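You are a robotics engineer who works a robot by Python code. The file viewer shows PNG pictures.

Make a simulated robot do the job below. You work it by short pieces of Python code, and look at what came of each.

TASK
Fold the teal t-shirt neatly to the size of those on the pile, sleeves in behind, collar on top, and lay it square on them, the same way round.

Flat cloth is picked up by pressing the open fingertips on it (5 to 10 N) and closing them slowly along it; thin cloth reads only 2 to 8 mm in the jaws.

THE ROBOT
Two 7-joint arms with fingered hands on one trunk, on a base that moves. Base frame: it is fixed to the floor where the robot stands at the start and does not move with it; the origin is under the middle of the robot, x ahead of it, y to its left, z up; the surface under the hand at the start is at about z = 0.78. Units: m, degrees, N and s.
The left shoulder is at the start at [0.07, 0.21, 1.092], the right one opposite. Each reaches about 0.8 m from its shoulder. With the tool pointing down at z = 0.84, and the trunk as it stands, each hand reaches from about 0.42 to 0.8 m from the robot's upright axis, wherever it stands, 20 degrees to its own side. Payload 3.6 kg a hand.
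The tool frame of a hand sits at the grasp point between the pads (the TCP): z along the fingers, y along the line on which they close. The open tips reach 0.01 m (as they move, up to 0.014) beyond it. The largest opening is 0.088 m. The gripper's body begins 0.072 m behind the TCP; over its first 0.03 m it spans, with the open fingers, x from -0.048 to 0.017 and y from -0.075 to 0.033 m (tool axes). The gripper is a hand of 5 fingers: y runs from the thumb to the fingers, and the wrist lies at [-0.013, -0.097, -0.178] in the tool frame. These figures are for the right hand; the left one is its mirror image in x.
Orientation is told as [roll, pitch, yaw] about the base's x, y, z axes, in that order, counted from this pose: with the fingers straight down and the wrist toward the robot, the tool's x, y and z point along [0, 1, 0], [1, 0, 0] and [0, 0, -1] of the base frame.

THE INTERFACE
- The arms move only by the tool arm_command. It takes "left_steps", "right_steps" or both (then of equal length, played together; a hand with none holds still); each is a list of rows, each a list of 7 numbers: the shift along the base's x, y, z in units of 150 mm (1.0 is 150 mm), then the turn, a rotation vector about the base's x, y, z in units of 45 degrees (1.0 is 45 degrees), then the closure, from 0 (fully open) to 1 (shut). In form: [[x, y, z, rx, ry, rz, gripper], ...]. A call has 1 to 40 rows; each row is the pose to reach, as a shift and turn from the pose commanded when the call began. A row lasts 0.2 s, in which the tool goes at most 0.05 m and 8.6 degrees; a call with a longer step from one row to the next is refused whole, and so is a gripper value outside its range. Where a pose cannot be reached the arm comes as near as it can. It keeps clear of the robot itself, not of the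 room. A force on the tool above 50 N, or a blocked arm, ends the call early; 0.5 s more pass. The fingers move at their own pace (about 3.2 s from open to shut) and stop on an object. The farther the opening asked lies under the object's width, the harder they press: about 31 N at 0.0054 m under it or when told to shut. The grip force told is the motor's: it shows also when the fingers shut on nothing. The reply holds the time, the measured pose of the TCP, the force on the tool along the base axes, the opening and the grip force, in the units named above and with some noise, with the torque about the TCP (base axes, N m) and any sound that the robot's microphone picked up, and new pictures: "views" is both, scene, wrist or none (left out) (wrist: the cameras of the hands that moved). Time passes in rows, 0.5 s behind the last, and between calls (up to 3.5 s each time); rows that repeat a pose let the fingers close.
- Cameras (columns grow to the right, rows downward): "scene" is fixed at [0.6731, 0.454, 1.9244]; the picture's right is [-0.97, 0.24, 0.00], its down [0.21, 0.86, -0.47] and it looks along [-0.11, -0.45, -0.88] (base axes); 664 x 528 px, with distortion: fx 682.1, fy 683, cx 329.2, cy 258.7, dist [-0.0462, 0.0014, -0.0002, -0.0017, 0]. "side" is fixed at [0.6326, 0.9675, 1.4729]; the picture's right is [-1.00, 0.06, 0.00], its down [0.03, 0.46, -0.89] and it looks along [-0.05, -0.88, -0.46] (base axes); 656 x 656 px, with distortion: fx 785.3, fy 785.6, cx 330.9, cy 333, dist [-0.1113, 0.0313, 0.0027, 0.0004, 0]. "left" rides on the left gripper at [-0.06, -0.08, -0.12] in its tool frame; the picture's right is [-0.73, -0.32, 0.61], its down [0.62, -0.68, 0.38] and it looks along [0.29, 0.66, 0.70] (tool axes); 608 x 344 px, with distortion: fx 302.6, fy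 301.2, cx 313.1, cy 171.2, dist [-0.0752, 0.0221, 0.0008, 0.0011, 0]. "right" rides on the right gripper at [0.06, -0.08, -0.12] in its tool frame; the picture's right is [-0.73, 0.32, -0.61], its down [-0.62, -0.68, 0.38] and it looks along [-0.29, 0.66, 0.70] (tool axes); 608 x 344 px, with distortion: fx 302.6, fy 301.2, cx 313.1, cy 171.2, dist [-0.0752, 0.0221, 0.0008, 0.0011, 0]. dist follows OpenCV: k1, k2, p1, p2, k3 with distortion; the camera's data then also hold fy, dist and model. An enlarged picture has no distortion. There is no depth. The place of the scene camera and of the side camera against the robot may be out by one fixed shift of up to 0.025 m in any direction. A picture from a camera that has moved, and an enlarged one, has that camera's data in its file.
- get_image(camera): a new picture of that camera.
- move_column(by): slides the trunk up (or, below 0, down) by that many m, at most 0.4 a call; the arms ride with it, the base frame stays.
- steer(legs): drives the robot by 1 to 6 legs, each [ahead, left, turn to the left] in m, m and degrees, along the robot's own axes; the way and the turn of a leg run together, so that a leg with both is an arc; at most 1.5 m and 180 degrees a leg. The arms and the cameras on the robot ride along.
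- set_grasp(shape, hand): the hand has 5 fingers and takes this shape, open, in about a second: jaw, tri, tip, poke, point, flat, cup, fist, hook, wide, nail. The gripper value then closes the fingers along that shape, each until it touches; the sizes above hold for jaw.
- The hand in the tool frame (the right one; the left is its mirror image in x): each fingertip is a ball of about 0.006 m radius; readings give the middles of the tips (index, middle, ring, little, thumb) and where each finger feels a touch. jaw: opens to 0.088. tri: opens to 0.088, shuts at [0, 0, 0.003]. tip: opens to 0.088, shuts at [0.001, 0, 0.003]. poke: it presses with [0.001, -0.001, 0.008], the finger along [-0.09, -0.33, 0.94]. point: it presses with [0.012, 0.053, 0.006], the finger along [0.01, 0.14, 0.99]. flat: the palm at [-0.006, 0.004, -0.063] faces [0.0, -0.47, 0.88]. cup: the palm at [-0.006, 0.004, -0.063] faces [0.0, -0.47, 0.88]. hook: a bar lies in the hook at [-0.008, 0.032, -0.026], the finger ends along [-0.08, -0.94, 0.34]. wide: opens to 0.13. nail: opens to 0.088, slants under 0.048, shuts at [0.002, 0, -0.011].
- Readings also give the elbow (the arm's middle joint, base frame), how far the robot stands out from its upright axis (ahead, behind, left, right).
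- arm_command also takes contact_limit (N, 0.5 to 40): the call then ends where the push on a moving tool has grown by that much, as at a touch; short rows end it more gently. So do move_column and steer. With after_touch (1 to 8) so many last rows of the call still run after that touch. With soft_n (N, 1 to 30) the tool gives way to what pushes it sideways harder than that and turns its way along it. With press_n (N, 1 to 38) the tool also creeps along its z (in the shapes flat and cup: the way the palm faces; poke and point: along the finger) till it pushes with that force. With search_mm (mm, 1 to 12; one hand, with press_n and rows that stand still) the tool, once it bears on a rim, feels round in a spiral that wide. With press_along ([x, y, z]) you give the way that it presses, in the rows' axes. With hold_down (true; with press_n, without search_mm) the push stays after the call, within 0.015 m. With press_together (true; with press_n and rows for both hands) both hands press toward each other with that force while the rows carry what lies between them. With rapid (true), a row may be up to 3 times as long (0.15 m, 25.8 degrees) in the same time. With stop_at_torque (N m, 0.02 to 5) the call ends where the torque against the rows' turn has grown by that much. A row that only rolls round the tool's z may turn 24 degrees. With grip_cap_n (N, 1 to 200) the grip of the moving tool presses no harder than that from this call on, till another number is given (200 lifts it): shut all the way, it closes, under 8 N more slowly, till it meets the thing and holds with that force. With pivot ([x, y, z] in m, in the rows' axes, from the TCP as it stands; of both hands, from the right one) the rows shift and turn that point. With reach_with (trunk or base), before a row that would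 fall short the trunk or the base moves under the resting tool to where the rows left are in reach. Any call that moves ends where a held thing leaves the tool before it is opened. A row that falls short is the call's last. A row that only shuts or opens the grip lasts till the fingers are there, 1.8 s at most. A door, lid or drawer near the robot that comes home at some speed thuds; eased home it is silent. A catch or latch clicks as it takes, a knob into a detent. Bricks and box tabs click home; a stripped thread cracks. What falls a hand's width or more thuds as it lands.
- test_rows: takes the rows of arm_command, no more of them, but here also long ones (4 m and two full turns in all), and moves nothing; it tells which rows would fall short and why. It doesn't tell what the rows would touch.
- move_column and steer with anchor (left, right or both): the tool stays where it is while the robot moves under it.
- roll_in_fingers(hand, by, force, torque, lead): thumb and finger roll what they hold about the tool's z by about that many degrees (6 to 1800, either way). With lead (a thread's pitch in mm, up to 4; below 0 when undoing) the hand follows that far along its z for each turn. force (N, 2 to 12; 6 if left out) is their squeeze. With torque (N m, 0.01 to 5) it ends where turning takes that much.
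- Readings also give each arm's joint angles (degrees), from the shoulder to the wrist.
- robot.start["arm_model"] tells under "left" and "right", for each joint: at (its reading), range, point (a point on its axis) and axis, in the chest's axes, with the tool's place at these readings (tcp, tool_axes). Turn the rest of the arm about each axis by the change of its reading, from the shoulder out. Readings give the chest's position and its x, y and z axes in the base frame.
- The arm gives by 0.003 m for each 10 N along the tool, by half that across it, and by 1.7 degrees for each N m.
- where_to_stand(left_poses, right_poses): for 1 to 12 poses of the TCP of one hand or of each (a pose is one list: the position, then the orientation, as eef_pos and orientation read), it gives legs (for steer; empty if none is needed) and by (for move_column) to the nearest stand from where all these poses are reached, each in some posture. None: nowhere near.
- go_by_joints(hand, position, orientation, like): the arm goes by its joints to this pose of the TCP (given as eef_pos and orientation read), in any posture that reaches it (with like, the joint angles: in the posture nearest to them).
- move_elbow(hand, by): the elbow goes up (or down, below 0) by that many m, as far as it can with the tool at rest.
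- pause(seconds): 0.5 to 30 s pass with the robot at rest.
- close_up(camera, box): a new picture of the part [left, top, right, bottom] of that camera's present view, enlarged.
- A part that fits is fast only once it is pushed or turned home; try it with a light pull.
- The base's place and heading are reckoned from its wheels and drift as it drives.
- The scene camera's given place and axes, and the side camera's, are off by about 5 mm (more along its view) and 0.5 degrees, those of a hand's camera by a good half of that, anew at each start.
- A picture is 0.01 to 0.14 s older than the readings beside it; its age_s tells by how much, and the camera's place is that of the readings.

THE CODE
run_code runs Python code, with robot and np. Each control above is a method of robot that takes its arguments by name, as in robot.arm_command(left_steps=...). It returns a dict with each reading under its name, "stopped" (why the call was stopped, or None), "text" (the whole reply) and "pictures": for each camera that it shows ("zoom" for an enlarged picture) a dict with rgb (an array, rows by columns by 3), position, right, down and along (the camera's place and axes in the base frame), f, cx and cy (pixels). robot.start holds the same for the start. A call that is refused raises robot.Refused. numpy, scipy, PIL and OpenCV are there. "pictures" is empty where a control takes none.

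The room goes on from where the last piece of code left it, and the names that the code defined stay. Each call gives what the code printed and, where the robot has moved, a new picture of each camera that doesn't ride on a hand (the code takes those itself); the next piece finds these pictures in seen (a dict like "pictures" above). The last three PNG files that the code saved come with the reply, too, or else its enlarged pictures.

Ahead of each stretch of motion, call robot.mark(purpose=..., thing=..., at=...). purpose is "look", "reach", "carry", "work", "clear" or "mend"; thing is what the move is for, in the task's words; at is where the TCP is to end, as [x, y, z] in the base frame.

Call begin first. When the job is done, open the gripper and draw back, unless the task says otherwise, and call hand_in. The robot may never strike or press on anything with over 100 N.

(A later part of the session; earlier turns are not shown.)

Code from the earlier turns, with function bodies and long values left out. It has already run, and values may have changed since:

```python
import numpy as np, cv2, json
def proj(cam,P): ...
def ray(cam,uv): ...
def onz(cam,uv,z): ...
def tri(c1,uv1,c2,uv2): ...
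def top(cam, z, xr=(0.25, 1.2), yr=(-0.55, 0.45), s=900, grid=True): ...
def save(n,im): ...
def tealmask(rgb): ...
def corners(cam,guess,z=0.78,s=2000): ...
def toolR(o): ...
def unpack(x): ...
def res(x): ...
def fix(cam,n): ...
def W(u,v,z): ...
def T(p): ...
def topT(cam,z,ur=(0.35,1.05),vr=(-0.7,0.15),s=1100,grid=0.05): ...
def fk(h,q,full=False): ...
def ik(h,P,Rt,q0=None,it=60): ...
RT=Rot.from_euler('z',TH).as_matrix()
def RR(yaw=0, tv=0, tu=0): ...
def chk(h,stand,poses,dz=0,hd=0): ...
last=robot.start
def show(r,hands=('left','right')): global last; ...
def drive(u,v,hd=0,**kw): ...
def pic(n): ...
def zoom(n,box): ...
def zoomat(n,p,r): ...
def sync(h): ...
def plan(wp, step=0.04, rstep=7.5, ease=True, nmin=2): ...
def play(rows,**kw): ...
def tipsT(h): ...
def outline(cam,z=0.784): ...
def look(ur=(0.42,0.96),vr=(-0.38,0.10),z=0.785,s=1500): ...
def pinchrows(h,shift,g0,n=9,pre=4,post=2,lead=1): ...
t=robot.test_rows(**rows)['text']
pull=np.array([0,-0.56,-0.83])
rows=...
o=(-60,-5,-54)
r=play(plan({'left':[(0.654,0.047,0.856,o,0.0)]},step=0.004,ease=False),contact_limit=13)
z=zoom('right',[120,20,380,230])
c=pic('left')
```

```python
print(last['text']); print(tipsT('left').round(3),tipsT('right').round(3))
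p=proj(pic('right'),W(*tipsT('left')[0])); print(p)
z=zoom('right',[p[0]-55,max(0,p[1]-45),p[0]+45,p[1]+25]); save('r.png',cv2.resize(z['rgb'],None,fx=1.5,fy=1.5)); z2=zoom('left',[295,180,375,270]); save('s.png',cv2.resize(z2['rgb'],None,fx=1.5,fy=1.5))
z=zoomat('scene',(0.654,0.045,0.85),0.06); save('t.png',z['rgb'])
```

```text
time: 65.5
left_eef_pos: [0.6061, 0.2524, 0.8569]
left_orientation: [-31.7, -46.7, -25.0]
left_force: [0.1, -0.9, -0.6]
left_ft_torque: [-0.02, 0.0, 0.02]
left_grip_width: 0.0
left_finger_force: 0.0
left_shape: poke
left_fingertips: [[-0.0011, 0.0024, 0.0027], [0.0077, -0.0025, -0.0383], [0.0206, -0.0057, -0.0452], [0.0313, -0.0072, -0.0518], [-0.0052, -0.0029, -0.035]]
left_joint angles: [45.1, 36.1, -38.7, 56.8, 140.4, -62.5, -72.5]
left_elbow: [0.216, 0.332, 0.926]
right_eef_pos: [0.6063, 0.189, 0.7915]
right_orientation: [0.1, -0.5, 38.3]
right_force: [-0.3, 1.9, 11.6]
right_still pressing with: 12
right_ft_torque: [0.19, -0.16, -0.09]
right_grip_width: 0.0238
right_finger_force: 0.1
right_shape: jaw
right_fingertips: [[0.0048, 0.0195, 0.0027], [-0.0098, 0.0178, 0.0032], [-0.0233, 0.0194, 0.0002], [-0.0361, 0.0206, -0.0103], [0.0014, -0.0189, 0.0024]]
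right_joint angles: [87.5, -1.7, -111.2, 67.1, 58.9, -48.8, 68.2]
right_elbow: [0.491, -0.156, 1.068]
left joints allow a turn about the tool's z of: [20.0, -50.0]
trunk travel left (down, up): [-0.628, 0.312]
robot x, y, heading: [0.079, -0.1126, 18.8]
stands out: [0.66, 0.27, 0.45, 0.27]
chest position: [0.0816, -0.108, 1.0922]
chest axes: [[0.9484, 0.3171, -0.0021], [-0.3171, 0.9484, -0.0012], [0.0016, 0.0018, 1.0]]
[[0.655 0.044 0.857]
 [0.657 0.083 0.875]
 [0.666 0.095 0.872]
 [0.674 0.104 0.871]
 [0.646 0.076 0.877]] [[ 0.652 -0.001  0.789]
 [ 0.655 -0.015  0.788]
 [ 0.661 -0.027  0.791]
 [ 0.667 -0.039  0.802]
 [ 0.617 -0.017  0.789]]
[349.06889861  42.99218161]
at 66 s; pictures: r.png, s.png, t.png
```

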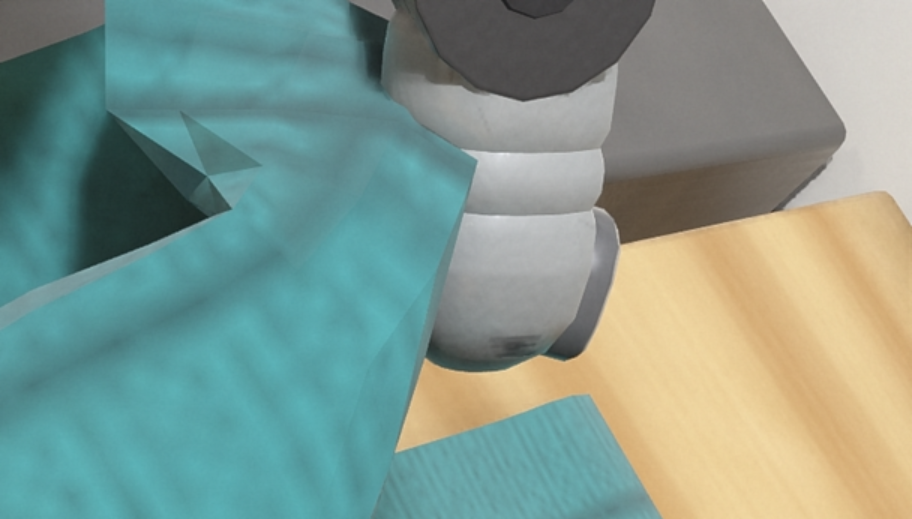

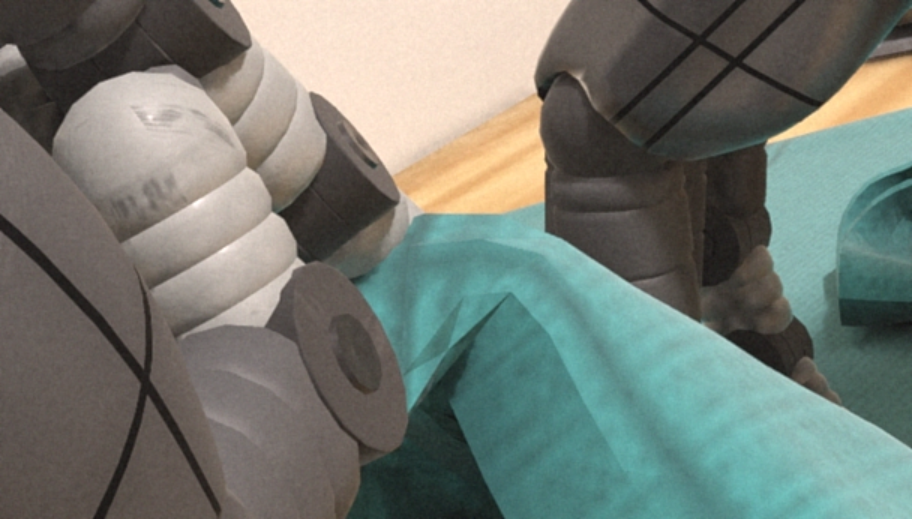

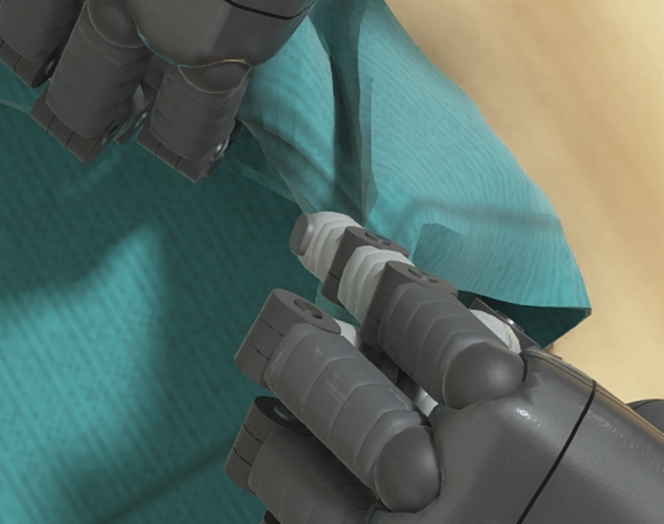

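```python
robot.mark(purpose='mend',thing='hem corner caught on the left index',at=W(0.672,0.06,0.803).tolist())
sync('right')
rows=plan({'left':[(0.662,0.052,0.835,(-52,-2,-35),0.0),(0.672,0.058,0.804,(-45,0,-15),0.0)],
           'right':[(0.628,-0.014,0.812,(26,0,0),0.75),(0.625,-0.008,0.822,(35,0,0),0.8)]},step=0.008,rstep=5)
t=robot.test_rows(**rows)['text']; print(t[:200])
if t.startswith('every row'):
    r=play(rows)
    c=pic('left'); d=pic('right'); save('r.png',cv2.resize(np.vstack([c['rgb'],d['rgb']]),None,fx=1.4,fy=1.4)); save('t.png',topT(d,0.792,(0.56,0.72),(-0.08,0.10),4000,0.02))
    a,b=look(); print(tipsT('left').round(3),tipsT('right').round(3))
```

```text
every row is in reach
left fingertips at the last pose, as now bent (base frame): [[0.622, 0.266, 0.803], [0.617, 0.287, 0.841], [0.62, 0.301, 0.845], [0.622, 0.313, 0.848], [0.612, 0.274, 0.839]]
rig
t 68.8 stopped None base [0.079, -0.1127, 18.8] chest [0.0831, -0.1074, 1.092]
left uvz [0.6727 0.0592 0.805 ] ori [-44.8  -0.1 -15.2] F [-0.4  0.8  0.2] w 0.0 gf 0.0 q [62.6, 42.6, -67.6, 69.3, 103.4, -46.6, -32.2]
right uvz [ 0.6241 -0.0079  0.8169] ori [35.   0.3 -0.6] F [ 0.3 -0.9 -1.1] w 0.0173 gf 0.0 q [89.8, 1.8, -108.4, 70.7, 67.9, -44.5, 48.3]
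  off right [-0.0009  0.0001 -0.0051]
[[0.673 0.057 0.804]
 [0.676 0.078 0.842]
 [0.683 0.089 0.844]
 [0.69  0.099 0.848]
 [0.667 0.067 0.839]] [[ 0.633  0.004  0.813]
 [ 0.642 -0.007  0.813]
 [ 0.65  -0.018  0.817]
 [ 0.659 -0.027  0.827]
 [ 0.611 -0.017  0.814]]
at 69 s; pictures: scene, side, r.png, t.png, top.png
```

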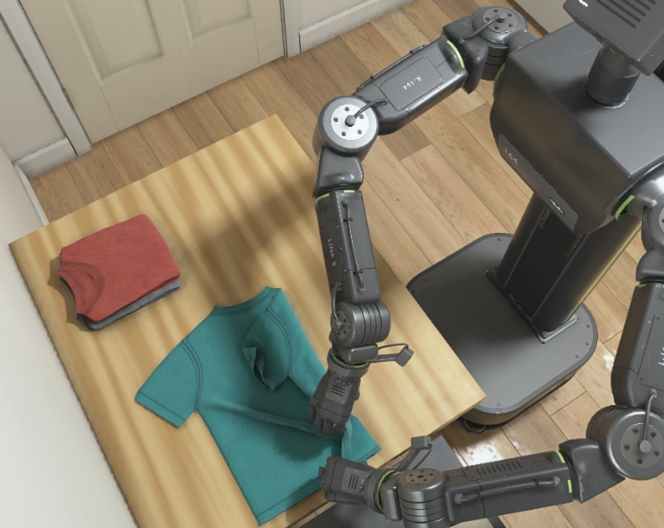

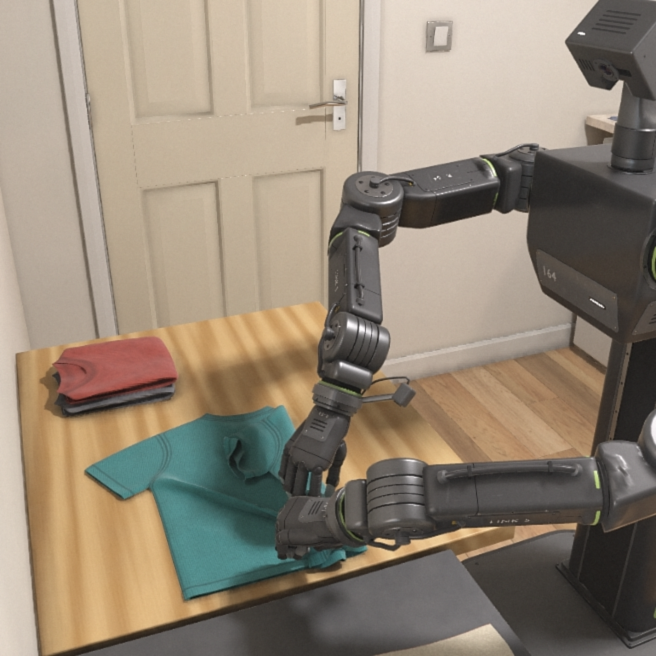

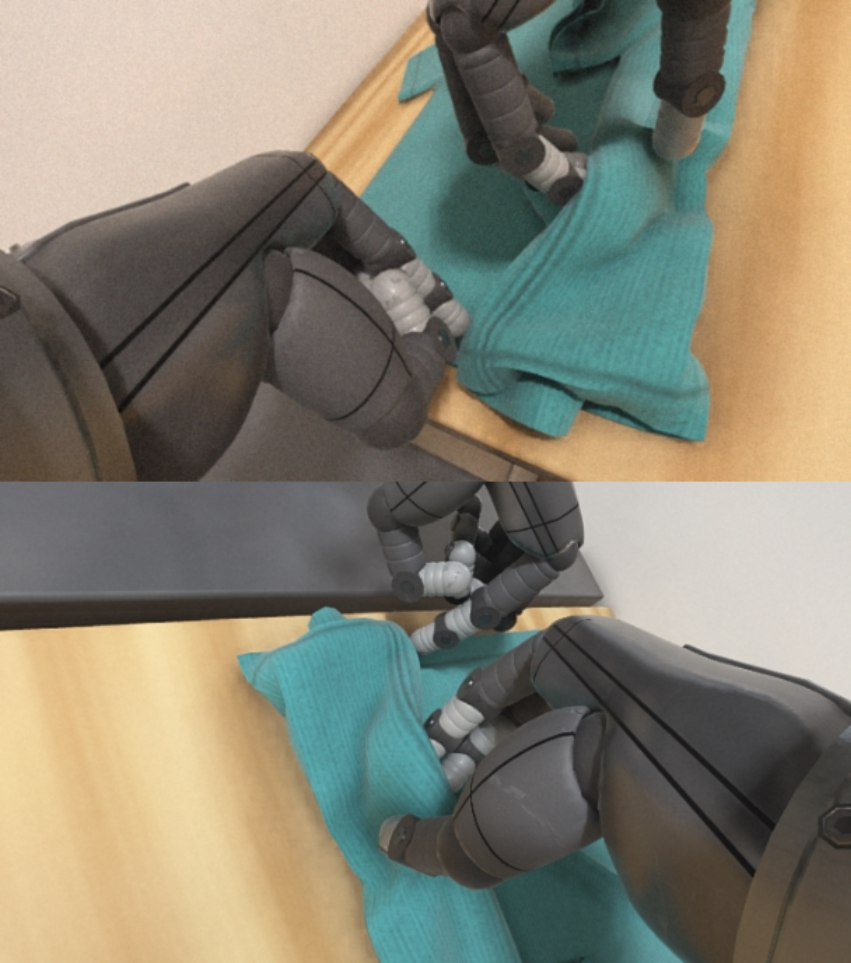

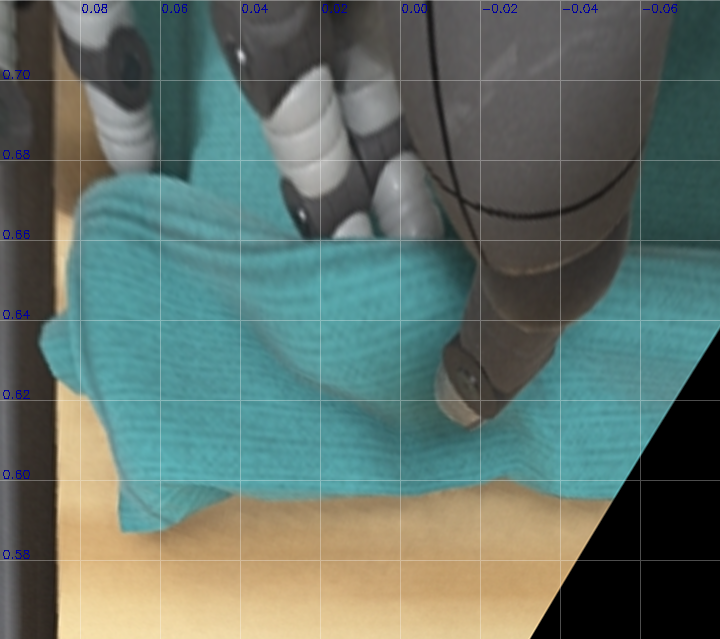

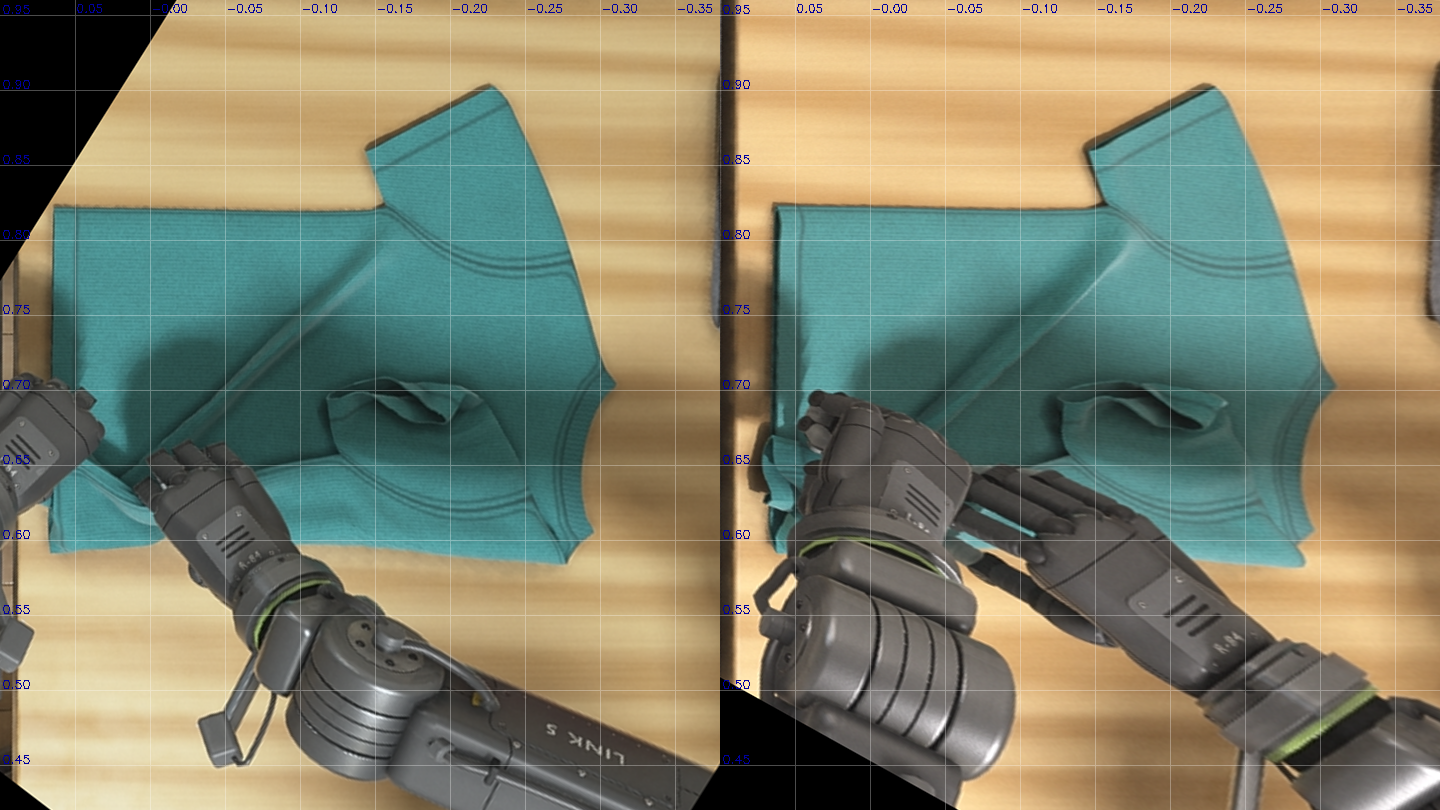

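```python
p=proj(pic('right'),W(*tipsT('left')[0])); print(p)
z=zoom('right',[p[0]-70,max(0,p[1]-35),p[0]+40,p[1]+35]); save('r.png',cv2.resize(z['rgb'],None,fx=1.5,fy=1.5)); z2=zoom('left',[295,200,395,290]); save('s.png',cv2.resize(z2['rgb'],None,fx=1.5,fy=1.5))
z2=zoom('left',[350,70,510,180]); save('t.png',cv2.resize(z2['rgb'],None,fx=1.5,fy=1.5))
```

```text
[306.1473689  119.46668118]
at 69 s; pictures: r.png, s.png, t.png
```

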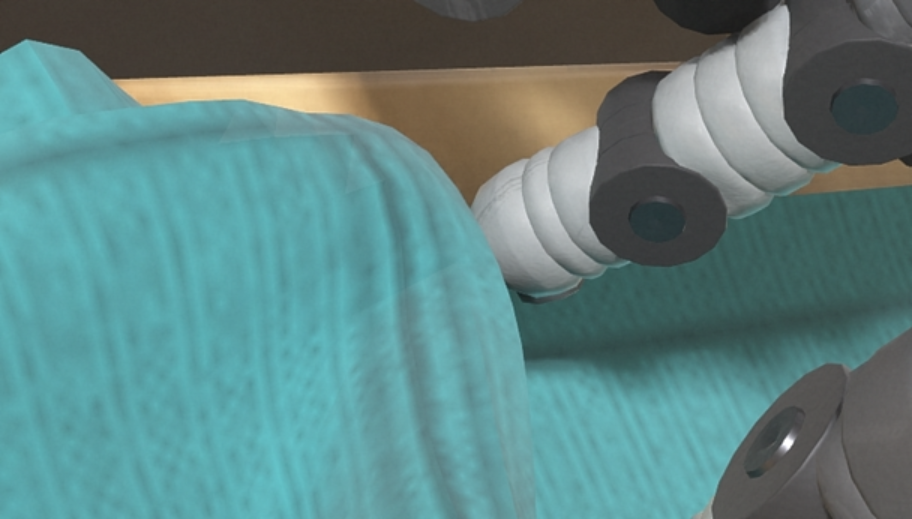

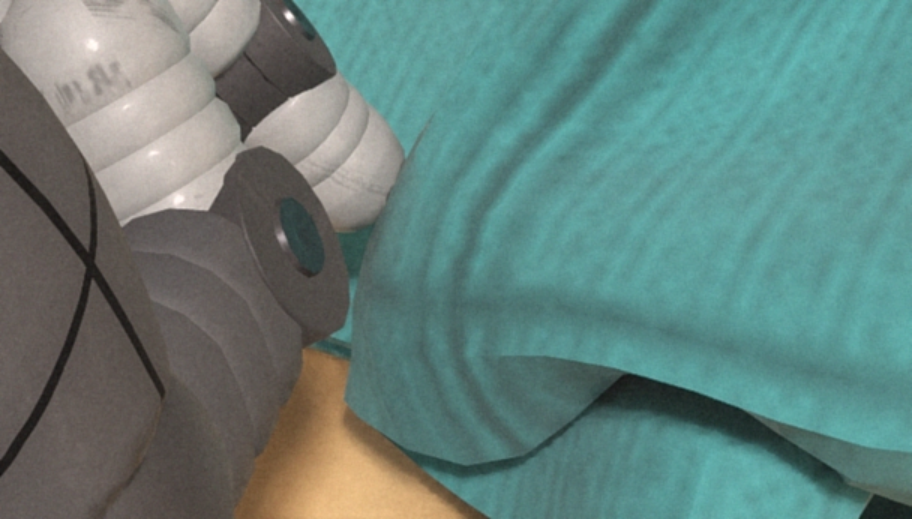

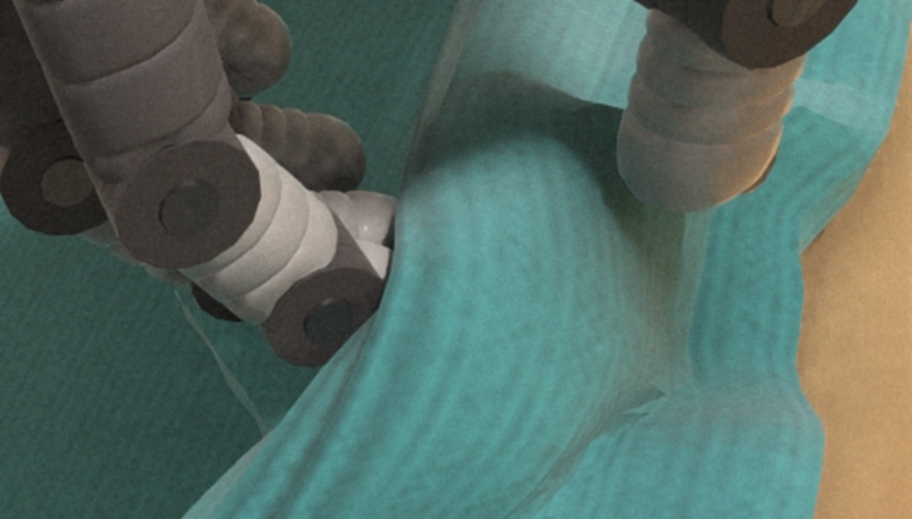

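```python
robot.mark(purpose='clear',thing='near flap of the teal t-shirt',at=W(0.60,-0.27,0.90).tolist())
sync('right')
rows=plan({'left':[(0.690,0.058,0.815,(-45,0,-12),0.0),(0.695,0.07,0.85,(-45,0,-5),0.0)],
           'right':[(0.645,0.0,0.821,(35,0,0),0.74),(0.66,-0.01,0.855,(35,0,0),0.7)]},step=0.010,rstep=5)
r=play(rows)
c=pic('left'); d=pic('right'); save('r.png',cv2.resize(np.vstack([c['rgb'],d['rgb']]),None,fx=1.4,fy=1.4))
```

```text
t 70.9 stopped None base [0.079, -0.1127, 18.8] chest [0.0832, -0.1074, 1.091]
left uvz [0.6959 0.0718 0.8514] ori [-44.9  -0.1  -5. ] F [ 1.1  1.5 -1.1] w 0.0 gf 0.0 q [73.6, 40.1, -72.9, 66.5, 95.6, -54.2, -25.7]
right uvz [ 0.6604 -0.0104  0.8551] ori [35.  -0.   0.3] F [-0.  -0.7 -1.1] w 0.0245 gf 0.2 q [91.8, 0.2, -105.2, 61.7, 77.5, -45.0, 36.2]
at 71 s; pictures: scene, side, r.png
```

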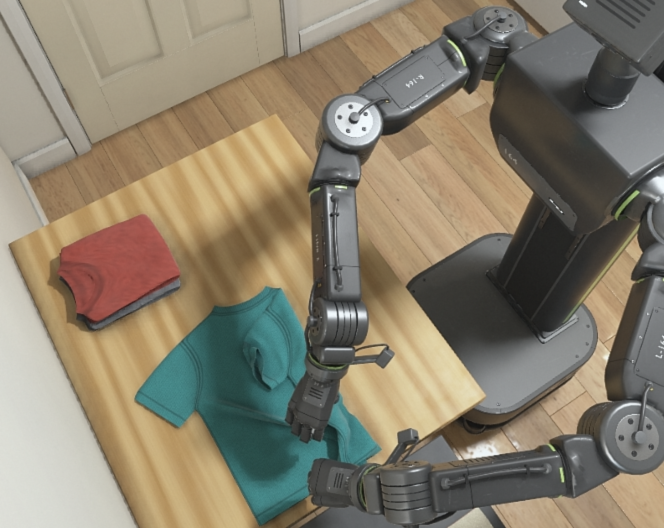

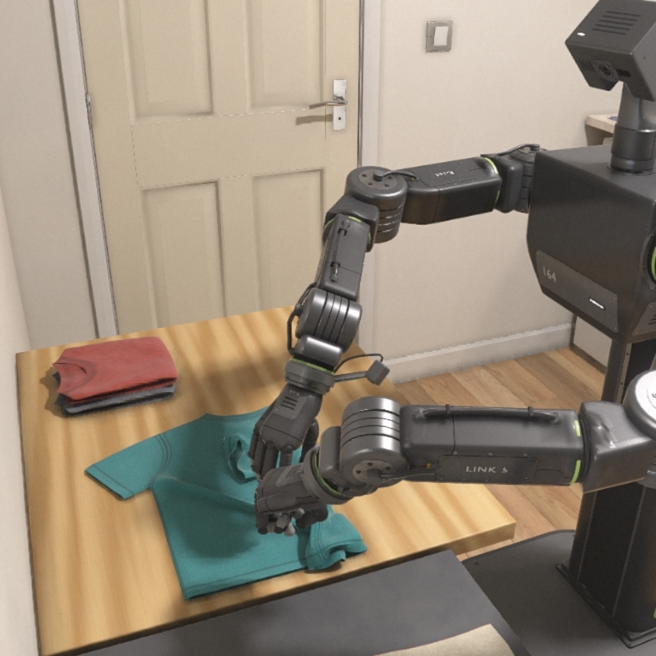

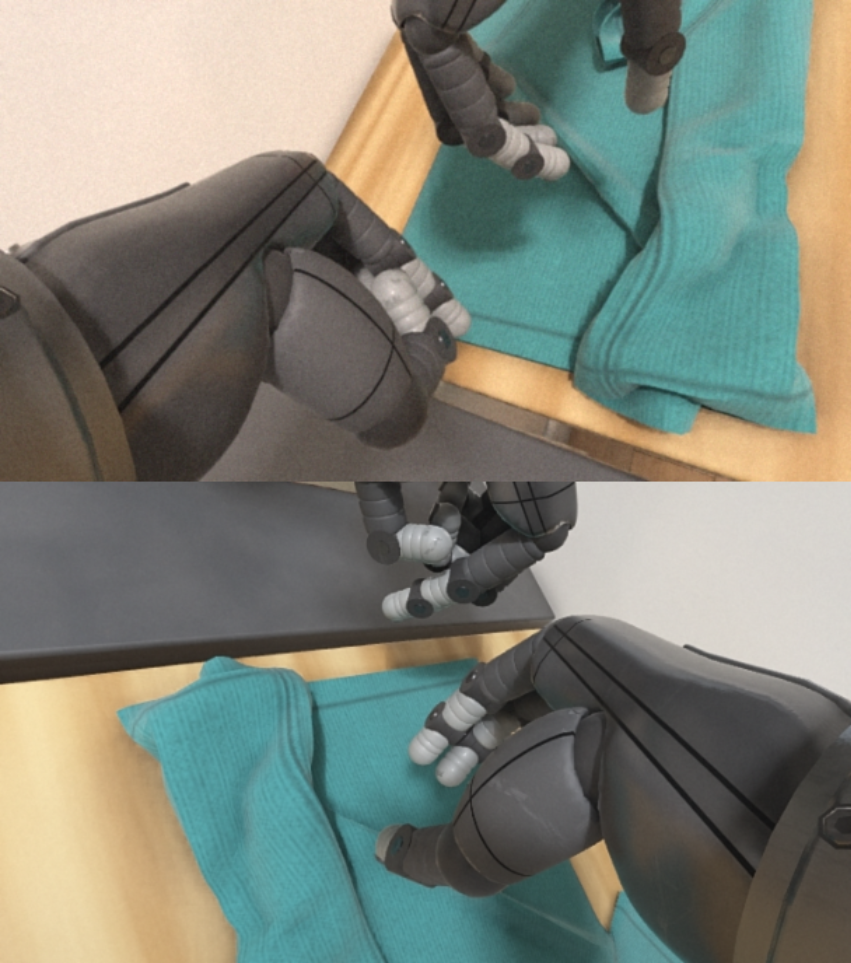

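```python
z=zoom('side',[290,495,380,585]); save('s.png',z['rgb']); z=zoom('scene',[190,275,330,415]); save('r.png',z['rgb']); a,b=look(); print(outline(a))
```

```text
[[0.901, -0.231], [0.861, -0.146], [0.824, -0.156], [0.82, -0.149], [0.821, 0.064], [0.731, 0.065], [0.715, 0.038], [0.693, 0.024], [0.674, 0.047], [0.676, 0.054], [0.683, 0.051], [0.692, 0.061], [0.687, 0.064], [0.696, 0.068], [0.692, 0.074], [0.685, 0.074], [0.687, 0.071], [0.68, 0.061], [0.675, 0.069], [0.67, 0.069], [0.671, 0.075], [0.644, 0.073], [0.652, 0.09], [0.63, 0.081], [0.615, 0.082], [0.628, 0.074], [0.62, 0.067], [0.592, 0.066], [0.598, -0.002], [0.604, -0.018], [0.598, -0.054], [0.642, -0.025], [0.597, -0.071], [0.617, -0.073], [0.629, -0.068], [0.628, -0.073], [0.634, -0.069], [0.641, -0.075], [0.647, -0.069], [0.653, -0.071], [0.64, -0.046], [0.658, -0.024], [0.657, -0.014], [0.67, -0.002], [0.675, -0.01], [0.668, -0.022], [0.679, -0.027], [0.679, -0.016], [0.69, -0.011], [0.696, -0.019], [0.685, -0.036], [0.694, -0.028], [0.702, -0.036], [0.696, -0.049], [0.7, -0.061], [0.682, -0.081], [0.63, -0.112], [0.605, -0.145], [0.59, -0.18], [0.584, -0.277], [0.606, -0.296], [0.628, -0.288], [0.656, -0.288], [0.685, -0.297], [0.705, -0.31], [0.722, -0.3], [0.828, -0.268]]
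at 71 s; pictures: s.png, r.png, top.png
```

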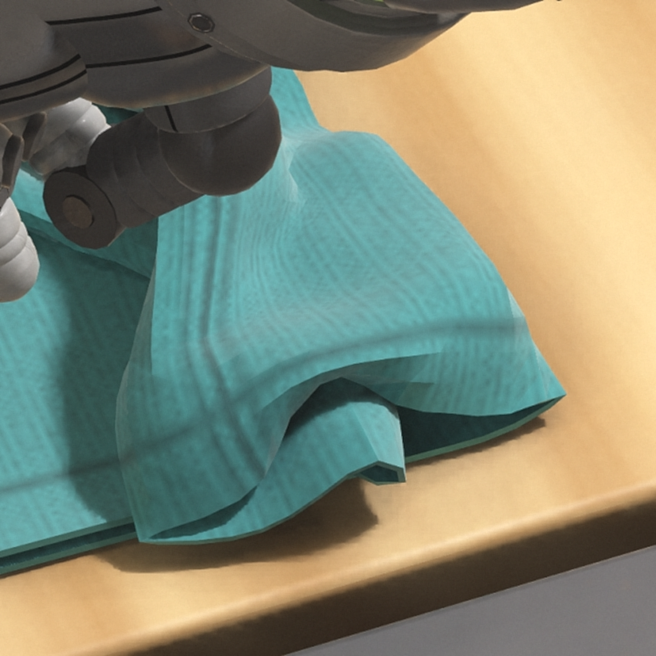

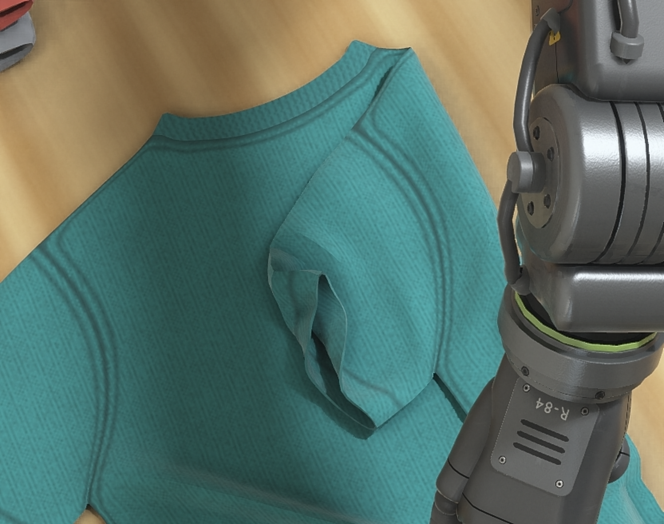

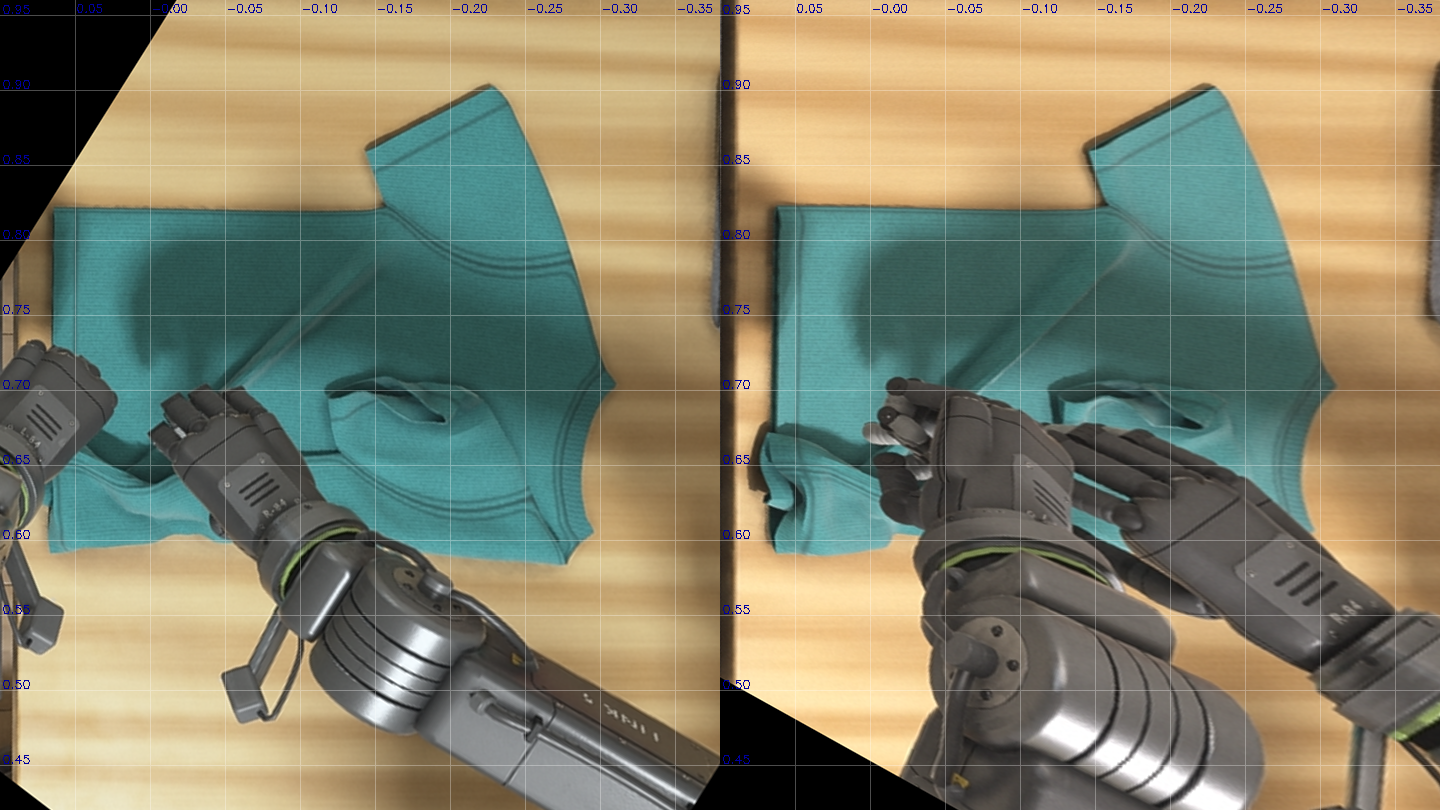

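```python
robot.mark(purpose='mend',thing='smooth the ridge out of the teal t-shirt',at=W(0.635,-0.292,0.793).tolist())
rows=plan({'left':[(0.70,0.045,0.83,(-45,0,-10),0.0),(0.70,0.04,0.82,(-45,0,-12),0.0),(0.70,0.038,0.796,(-45,0,-12),0.0)],
           'right':[(0.635,-0.14,0.865,(20,0,0),0.62),(0.619,-0.245,0.83,(0,0,0),0.58),(0.618,-0.254,0.799,(-5,0,0),0.58)]},step=0.03)
t=robot.test_rows(**rows)['text']; print(t[:100])
r=play(rows)
r=play({'left_steps':[[0,0,0,0,0,0,0]]*4},press_n=5,hold_down=True)
d=pic('right'); save('r.png',cv2.resize(d['rgb'],None,fx=1.4,fy=1.4)); a,b=look(); print(tipsT('right').round(3))
```

```text
every row is in reach
left fingertips at the last pose, as now bent (base frame): [[0.652, 0.256, 0.
t 73.6 stopped None base [0.079, -0.1126, 18.8] chest [0.0835, -0.1084, 1.0918]
left uvz [0.7006 0.0394 0.7977] ori [-45.    0.2 -11.8] F [0.6 0.8 0.4] w 0.0 gf 0.0 q [65.7, 34.6, -69.0, 59.3, 100.2, -48.4, -33.3]
right uvz [ 0.6182 -0.2555  0.7989] ori [-4.8 -0.3  0.4] F [0.1 0.4 0.3] w 0.0354 gf 0.1 q [92.9, 34.8, -114.7, 100.4, 46.6, -59.7, 89.9]
t 74.7 stopped None base [0.079, -0.1127, 18.8] chest [0.0833, -0.1085, 1.0918]
left uvz [0.6994 0.04   0.7897] ori [-45.    0.2 -11.8] F [-0.   1.2  0.9] w 0.0 gf 0.1 q [64.8, 34.4, -68.7, 58.9, 100.3, -47.9, -34.1]
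[[ 0.643 -0.252  0.797]
 [ 0.641 -0.267  0.796]
 [ 0.641 -0.281  0.799]
 [ 0.641 -0.292  0.809]
 [ 0.593 -0.254  0.797]]
at 75 s; pictures: scene, side, r.png, top.png
```

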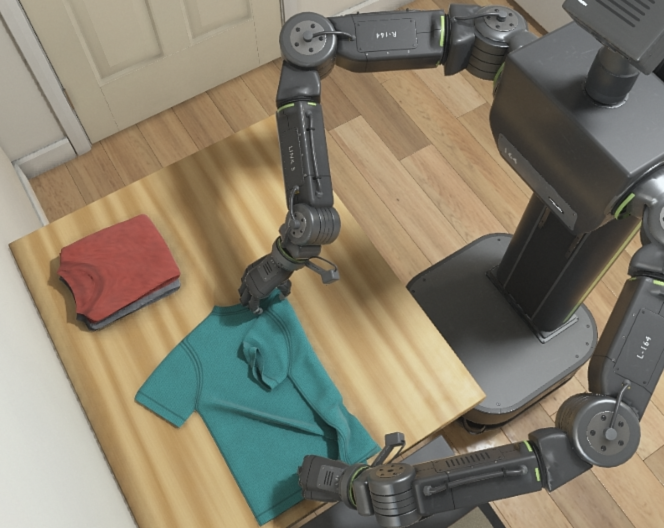

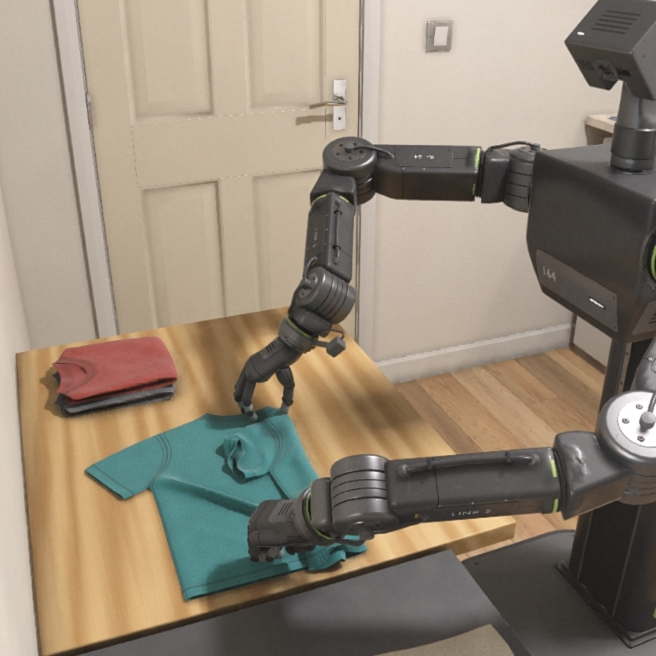

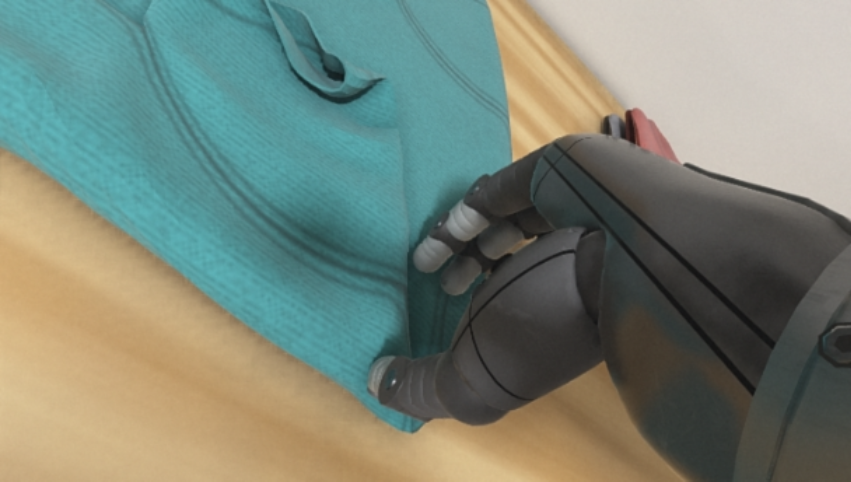

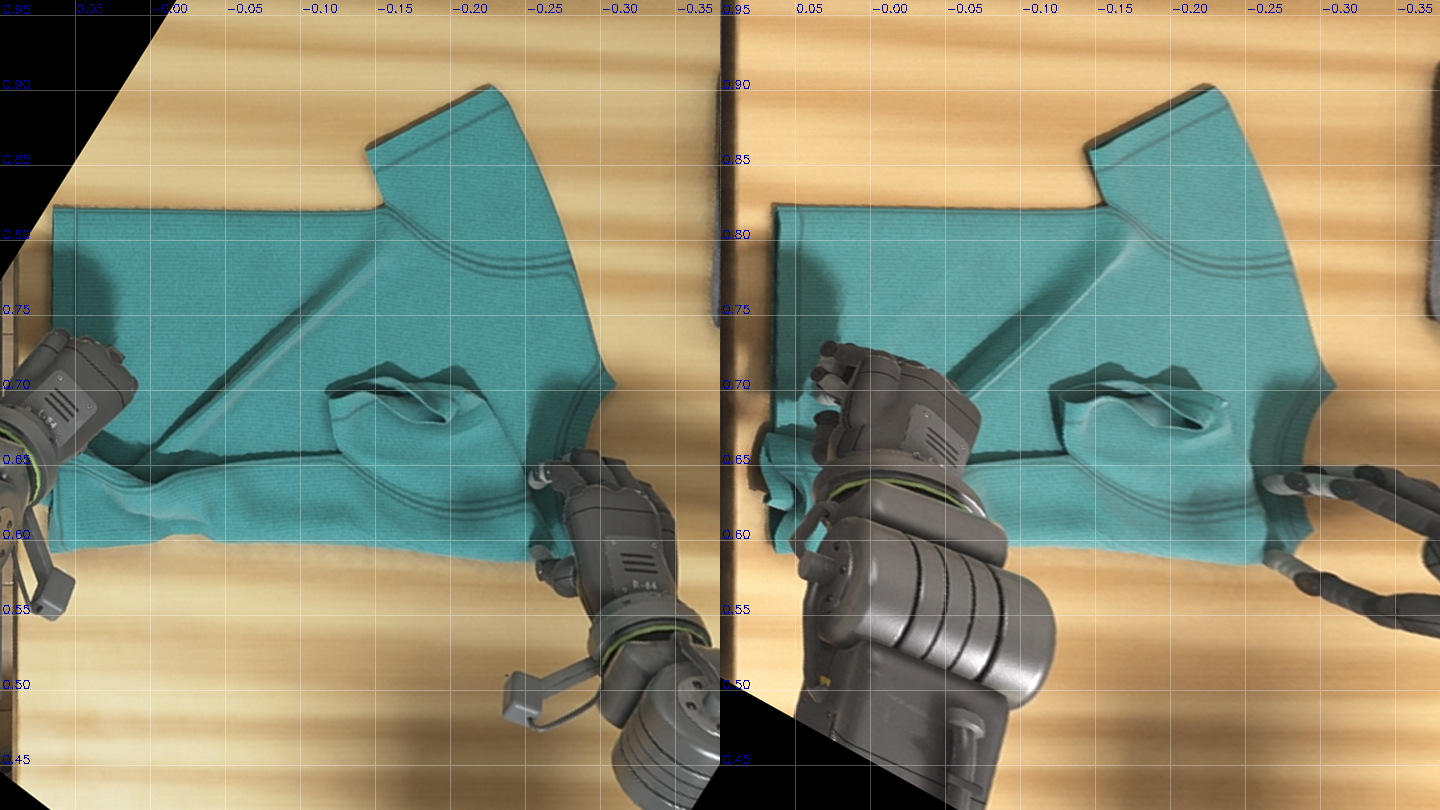

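```python
rows=plan({'right':[(0.635,-0.293,0.799,(3,0,0),0.58)]},step=0.005)
rows['right_steps']=[[0,0,0,0,0,0,0.58]]*6+rows['right_steps']
r=play(rows,press_n=4); print(T(r['left_force']),T(r['left_eef_pos']))
d=pic('right'); save('r.png',cv2.resize(d['rgb'],None,fx=1.4,fy=1.4)); a,b=look()
```

```text
t 78.4 stopped None base [0.0789, -0.1126, 18.8] chest [0.0818, -0.1089, 1.0918]
right uvz [ 0.6347 -0.2939  0.793 ] ori [ 3.  -0.1  0.2] F [-0.5  1.9  4.3] w 0.0357 gf 0.2 q [92.7, 40.0, -115.9, 96.3, 49.6, -48.7, 75.5]
[-0.15878934  1.42294973  5.7       ] [0.69833853 0.0399232  0.7886    ]
at 78 s; pictures: scene, side, r.png, top.png
```

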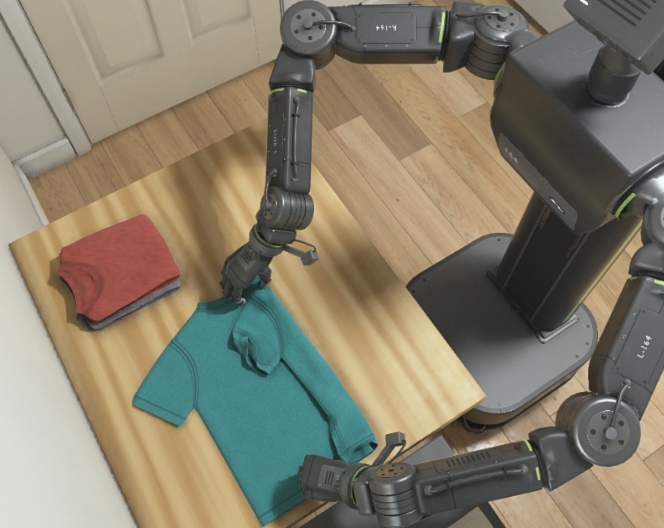

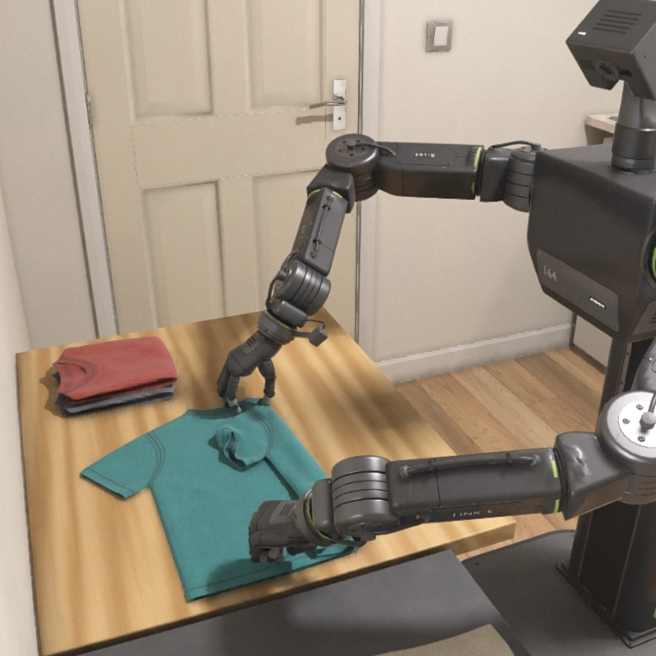

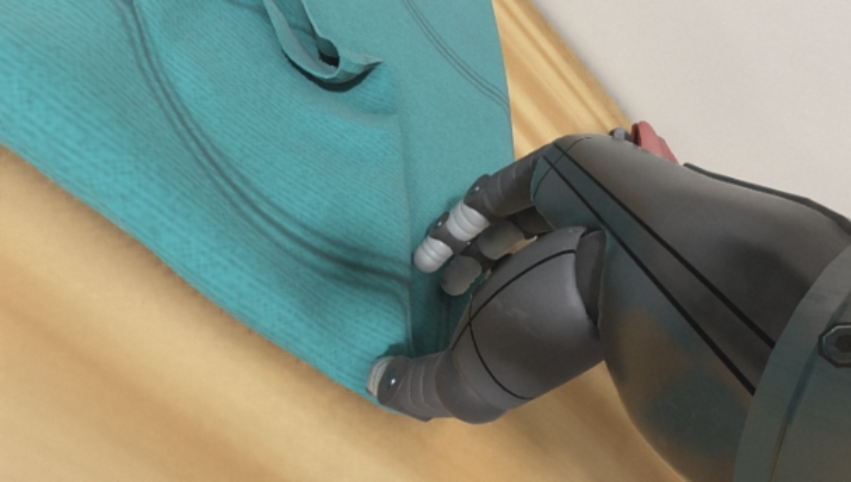

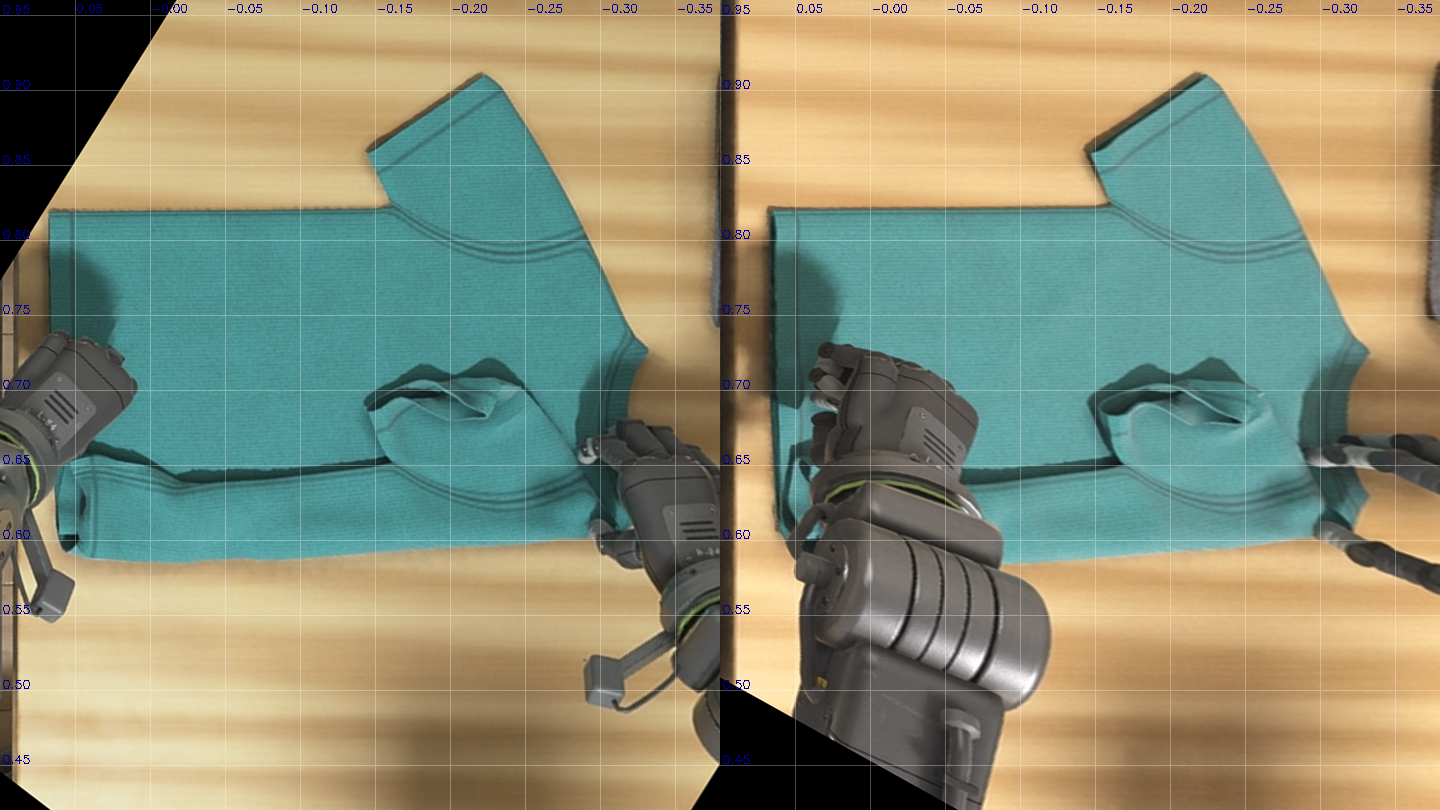

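```python
z=zoomat('side',(0.69,-0.20,0.795),0.055); save('s.png',z['rgb']); z=zoomat('scene',(0.68,-0.20,0.795),0.085); save('r.png',z['rgb']); z=zoom('right',[150,0,330,110]); save('t.png',cv2.resize(z['rgb'],None,fx=1.4,fy=1.4))
```

```text
at 78 s; pictures: s.png, r.png, t.png
```

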